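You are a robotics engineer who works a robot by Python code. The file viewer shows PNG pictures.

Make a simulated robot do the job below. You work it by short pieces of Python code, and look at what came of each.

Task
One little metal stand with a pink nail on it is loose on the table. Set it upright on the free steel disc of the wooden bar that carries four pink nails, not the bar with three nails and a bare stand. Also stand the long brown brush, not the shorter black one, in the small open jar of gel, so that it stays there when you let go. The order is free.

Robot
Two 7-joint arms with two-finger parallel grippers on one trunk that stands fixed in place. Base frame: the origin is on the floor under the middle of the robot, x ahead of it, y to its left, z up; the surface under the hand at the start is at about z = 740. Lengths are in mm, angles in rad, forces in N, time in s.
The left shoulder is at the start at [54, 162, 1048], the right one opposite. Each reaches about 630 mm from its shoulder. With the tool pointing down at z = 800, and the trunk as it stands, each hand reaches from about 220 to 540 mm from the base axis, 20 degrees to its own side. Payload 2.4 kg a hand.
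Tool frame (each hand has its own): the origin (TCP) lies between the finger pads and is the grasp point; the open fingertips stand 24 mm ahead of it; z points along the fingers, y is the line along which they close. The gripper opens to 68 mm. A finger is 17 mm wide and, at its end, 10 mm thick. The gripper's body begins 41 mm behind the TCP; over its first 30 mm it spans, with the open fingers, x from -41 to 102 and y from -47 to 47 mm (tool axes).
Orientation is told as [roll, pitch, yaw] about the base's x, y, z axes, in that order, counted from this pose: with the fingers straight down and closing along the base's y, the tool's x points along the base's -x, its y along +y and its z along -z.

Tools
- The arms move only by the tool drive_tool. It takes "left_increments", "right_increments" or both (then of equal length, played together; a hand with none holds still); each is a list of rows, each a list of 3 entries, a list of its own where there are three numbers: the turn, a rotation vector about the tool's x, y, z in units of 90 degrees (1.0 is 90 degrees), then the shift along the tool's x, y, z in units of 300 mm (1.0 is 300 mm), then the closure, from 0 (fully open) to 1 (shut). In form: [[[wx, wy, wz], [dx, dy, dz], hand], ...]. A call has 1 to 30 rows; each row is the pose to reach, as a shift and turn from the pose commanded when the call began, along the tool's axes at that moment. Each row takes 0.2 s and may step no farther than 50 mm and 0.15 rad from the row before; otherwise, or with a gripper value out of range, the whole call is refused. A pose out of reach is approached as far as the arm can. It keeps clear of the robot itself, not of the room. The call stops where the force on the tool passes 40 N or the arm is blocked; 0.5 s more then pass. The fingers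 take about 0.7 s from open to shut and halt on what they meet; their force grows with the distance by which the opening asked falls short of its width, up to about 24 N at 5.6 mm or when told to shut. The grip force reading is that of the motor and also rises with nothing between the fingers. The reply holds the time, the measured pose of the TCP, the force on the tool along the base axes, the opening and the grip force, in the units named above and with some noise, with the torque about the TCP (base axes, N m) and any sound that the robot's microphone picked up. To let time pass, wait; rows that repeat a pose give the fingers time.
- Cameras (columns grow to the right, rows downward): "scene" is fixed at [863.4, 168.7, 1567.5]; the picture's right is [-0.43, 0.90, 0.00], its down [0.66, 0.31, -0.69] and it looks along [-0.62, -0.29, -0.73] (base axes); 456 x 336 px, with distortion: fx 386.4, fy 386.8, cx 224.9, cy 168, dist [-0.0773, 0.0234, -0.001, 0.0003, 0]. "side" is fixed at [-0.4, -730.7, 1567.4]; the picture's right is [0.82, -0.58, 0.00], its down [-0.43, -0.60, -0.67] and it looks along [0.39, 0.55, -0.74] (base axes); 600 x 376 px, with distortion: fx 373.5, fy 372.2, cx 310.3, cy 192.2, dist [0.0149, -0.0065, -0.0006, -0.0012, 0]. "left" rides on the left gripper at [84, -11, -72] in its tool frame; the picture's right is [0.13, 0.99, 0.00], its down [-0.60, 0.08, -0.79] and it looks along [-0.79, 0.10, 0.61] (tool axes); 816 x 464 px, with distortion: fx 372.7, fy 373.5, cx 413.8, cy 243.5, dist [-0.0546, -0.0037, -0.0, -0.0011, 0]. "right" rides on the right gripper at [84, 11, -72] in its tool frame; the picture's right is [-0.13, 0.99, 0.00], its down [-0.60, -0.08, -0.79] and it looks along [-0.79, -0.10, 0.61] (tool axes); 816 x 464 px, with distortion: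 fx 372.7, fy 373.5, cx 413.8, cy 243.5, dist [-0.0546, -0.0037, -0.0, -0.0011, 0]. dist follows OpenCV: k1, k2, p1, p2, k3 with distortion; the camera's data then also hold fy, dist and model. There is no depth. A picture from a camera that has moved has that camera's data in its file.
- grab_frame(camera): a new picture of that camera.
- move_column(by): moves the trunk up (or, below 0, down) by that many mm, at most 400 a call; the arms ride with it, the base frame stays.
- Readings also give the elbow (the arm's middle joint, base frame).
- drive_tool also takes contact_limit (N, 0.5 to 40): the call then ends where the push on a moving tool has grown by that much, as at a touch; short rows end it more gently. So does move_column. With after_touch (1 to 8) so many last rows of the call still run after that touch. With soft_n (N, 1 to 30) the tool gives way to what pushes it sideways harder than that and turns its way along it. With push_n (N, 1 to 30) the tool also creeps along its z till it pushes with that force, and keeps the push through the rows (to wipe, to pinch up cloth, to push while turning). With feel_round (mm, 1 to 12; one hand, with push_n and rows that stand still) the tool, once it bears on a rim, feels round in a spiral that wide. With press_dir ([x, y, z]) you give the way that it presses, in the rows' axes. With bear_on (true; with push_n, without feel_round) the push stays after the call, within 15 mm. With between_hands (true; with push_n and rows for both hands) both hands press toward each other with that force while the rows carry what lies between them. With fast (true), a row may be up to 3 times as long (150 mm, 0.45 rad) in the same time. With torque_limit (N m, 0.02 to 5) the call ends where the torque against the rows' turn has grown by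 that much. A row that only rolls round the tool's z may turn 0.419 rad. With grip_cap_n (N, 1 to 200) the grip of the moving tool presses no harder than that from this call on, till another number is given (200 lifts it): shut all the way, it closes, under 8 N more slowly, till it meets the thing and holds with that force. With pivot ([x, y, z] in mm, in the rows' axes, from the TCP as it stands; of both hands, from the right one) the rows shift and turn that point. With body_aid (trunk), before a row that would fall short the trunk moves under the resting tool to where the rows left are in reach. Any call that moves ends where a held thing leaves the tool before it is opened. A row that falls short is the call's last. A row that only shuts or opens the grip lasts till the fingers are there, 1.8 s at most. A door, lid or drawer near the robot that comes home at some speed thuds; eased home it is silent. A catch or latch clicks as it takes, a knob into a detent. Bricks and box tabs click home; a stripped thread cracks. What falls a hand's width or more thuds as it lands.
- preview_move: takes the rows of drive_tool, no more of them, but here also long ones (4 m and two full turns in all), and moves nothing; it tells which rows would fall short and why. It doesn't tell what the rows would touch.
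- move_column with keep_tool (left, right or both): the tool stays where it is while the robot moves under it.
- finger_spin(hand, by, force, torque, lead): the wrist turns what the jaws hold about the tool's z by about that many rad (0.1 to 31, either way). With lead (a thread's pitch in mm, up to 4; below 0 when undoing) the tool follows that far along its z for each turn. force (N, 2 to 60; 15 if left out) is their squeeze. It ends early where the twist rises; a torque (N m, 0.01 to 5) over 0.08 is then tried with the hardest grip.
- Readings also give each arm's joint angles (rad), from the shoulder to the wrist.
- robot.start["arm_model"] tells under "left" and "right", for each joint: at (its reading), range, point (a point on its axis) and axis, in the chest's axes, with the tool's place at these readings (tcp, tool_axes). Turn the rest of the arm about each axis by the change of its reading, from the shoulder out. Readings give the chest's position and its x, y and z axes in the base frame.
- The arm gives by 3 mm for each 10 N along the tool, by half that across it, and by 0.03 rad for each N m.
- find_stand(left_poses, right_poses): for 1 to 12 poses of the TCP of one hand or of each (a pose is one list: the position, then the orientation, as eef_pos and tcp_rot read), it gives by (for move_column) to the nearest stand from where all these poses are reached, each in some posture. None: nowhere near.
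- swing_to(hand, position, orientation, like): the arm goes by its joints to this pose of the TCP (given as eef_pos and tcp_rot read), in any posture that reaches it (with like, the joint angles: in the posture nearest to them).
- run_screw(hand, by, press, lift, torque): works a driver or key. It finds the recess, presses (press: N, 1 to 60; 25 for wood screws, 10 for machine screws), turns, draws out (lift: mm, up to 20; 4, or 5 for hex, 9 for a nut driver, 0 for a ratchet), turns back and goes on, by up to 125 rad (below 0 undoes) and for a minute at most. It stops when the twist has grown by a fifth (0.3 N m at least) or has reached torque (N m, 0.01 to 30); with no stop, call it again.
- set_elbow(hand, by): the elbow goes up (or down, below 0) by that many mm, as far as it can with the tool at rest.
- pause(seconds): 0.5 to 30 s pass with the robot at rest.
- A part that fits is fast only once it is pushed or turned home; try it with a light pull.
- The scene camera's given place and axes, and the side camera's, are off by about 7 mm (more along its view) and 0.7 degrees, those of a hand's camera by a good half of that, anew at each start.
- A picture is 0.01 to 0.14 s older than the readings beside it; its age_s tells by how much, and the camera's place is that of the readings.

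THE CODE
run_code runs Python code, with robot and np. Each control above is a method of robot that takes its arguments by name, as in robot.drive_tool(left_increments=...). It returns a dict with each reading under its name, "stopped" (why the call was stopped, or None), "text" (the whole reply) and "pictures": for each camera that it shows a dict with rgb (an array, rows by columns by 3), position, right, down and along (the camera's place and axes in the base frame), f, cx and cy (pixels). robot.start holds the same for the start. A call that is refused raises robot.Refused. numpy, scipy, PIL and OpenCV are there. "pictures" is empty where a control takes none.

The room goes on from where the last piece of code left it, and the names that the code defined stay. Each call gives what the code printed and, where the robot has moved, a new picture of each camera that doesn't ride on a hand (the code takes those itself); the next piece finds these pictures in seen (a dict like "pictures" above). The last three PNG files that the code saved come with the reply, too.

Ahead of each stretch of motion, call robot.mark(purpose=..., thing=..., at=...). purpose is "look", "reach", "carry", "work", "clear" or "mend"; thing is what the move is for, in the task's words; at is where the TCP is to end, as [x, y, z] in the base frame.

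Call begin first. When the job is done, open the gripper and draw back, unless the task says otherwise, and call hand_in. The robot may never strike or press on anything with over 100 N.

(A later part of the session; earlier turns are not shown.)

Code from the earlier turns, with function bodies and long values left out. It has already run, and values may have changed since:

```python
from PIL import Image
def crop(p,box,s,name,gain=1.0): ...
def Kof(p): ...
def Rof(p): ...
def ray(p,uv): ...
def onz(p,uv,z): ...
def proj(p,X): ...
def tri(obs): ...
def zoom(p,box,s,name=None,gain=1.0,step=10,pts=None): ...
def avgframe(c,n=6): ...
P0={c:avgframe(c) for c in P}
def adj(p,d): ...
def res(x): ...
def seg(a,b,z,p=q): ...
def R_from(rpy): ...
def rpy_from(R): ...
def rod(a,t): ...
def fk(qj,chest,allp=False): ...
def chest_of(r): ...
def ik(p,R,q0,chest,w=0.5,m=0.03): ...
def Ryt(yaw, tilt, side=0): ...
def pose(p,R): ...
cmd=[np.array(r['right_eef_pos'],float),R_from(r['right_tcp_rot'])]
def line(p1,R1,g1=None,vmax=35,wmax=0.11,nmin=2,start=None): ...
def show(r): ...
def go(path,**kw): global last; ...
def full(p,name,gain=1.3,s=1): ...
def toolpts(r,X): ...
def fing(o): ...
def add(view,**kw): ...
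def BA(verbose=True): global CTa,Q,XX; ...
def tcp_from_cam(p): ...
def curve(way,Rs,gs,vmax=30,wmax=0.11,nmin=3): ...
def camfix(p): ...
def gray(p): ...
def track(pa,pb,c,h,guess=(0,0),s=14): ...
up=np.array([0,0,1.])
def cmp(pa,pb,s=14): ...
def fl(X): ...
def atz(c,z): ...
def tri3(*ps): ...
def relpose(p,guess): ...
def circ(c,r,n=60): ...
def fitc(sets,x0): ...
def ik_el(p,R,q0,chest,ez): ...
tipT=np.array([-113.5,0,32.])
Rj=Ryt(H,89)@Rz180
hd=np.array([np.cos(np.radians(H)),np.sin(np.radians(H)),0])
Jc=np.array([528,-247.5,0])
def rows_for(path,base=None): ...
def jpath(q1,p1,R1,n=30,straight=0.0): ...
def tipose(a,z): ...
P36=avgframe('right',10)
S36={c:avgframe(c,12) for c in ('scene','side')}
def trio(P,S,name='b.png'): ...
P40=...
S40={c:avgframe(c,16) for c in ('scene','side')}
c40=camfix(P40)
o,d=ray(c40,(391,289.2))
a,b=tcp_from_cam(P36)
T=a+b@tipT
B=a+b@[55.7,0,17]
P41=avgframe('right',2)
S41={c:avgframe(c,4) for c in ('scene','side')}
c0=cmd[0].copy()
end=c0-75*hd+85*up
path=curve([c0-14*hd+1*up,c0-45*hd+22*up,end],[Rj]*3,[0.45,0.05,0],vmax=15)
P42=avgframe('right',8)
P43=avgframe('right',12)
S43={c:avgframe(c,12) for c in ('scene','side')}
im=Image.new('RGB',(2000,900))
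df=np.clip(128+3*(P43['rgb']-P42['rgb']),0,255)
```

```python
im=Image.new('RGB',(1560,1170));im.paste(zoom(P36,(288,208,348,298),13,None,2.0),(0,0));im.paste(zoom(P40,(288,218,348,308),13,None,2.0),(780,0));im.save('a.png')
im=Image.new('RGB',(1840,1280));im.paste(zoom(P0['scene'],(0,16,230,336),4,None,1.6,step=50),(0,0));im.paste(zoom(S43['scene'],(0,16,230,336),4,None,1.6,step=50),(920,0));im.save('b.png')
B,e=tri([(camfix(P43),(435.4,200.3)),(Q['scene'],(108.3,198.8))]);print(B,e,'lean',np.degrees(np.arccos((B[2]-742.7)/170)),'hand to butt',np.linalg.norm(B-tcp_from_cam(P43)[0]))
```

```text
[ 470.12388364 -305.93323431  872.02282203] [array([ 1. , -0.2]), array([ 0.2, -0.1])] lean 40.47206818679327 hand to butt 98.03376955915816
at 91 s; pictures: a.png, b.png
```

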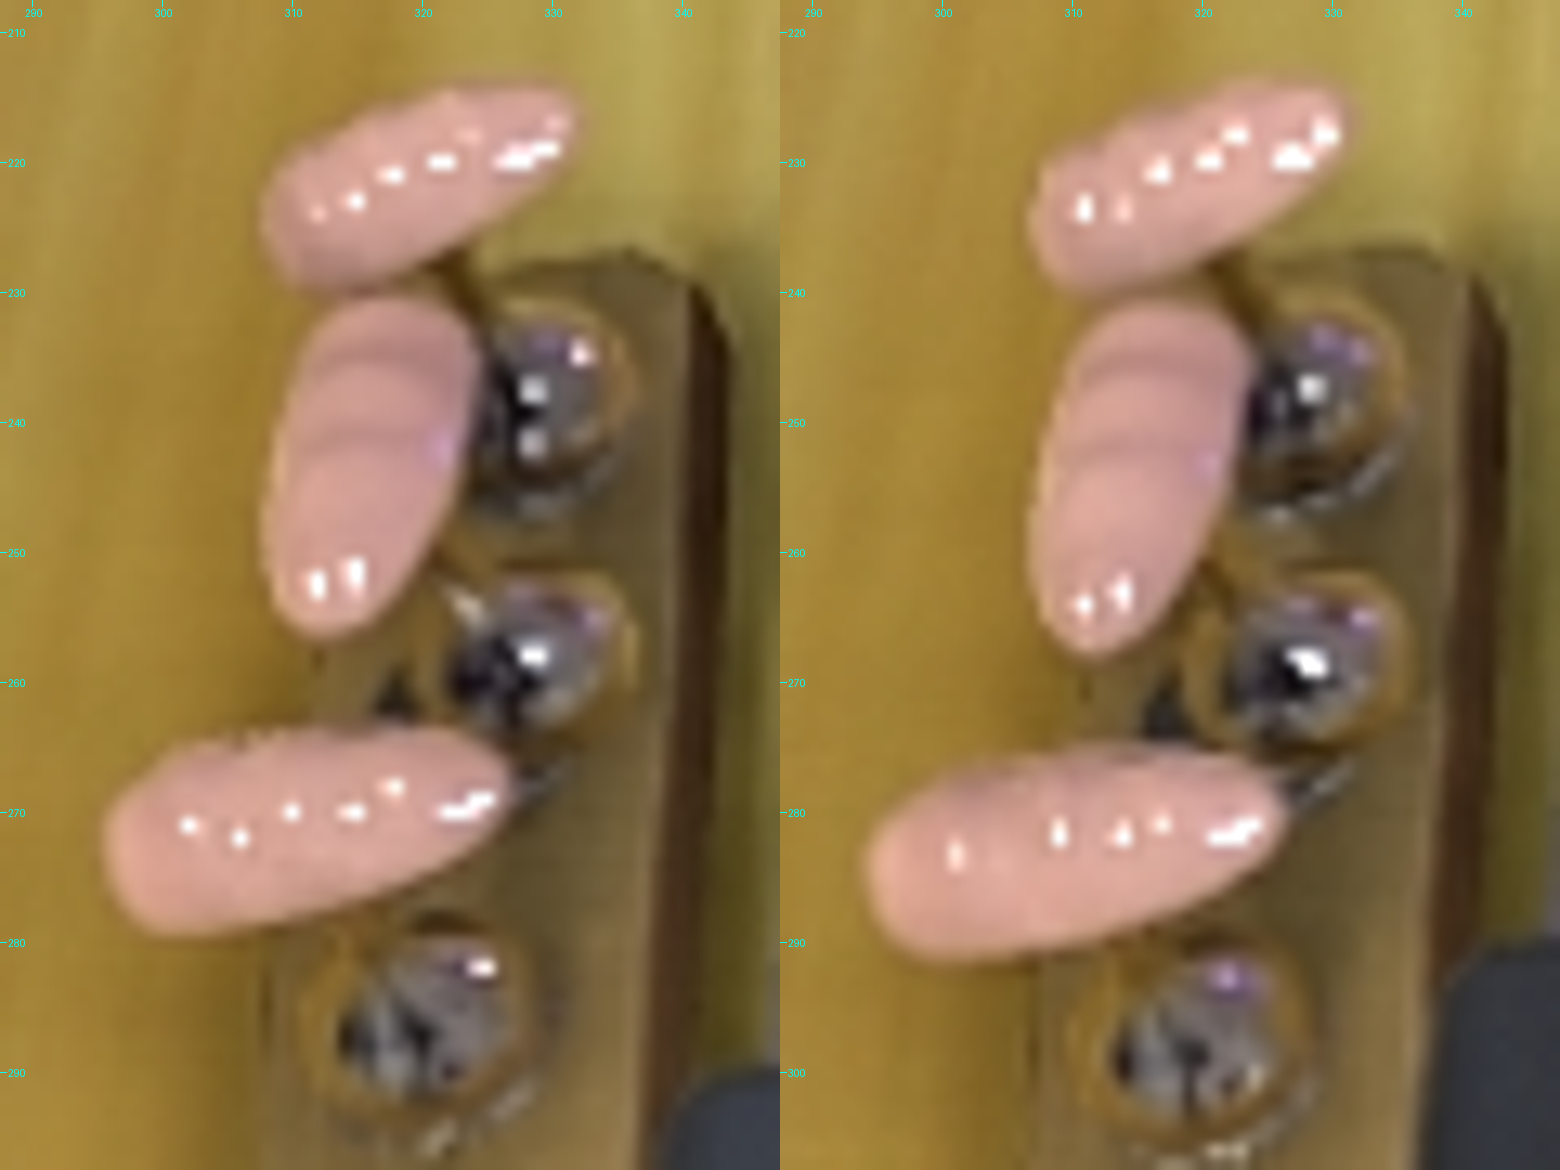

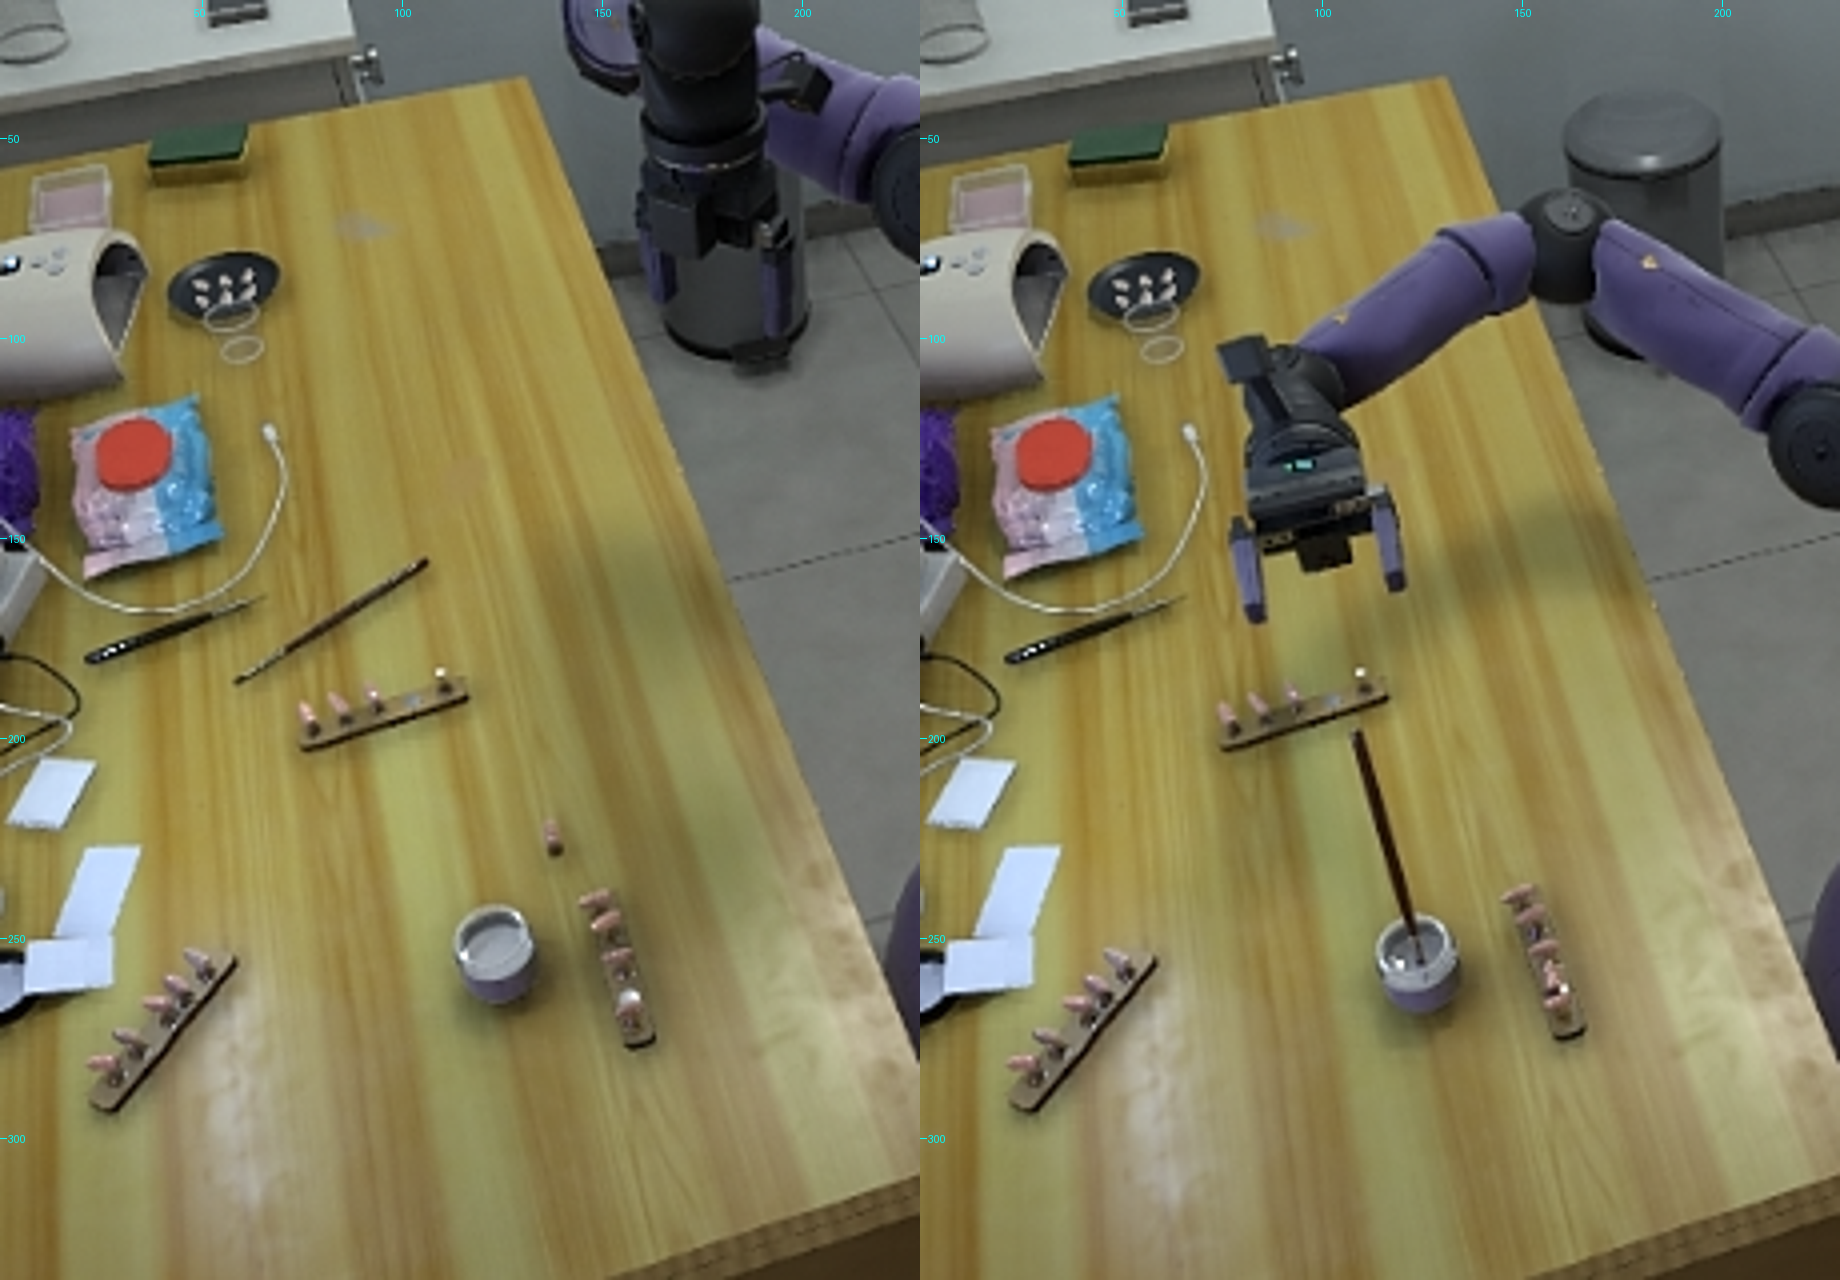

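Request:
hand_in()

```text
Handed in.
```

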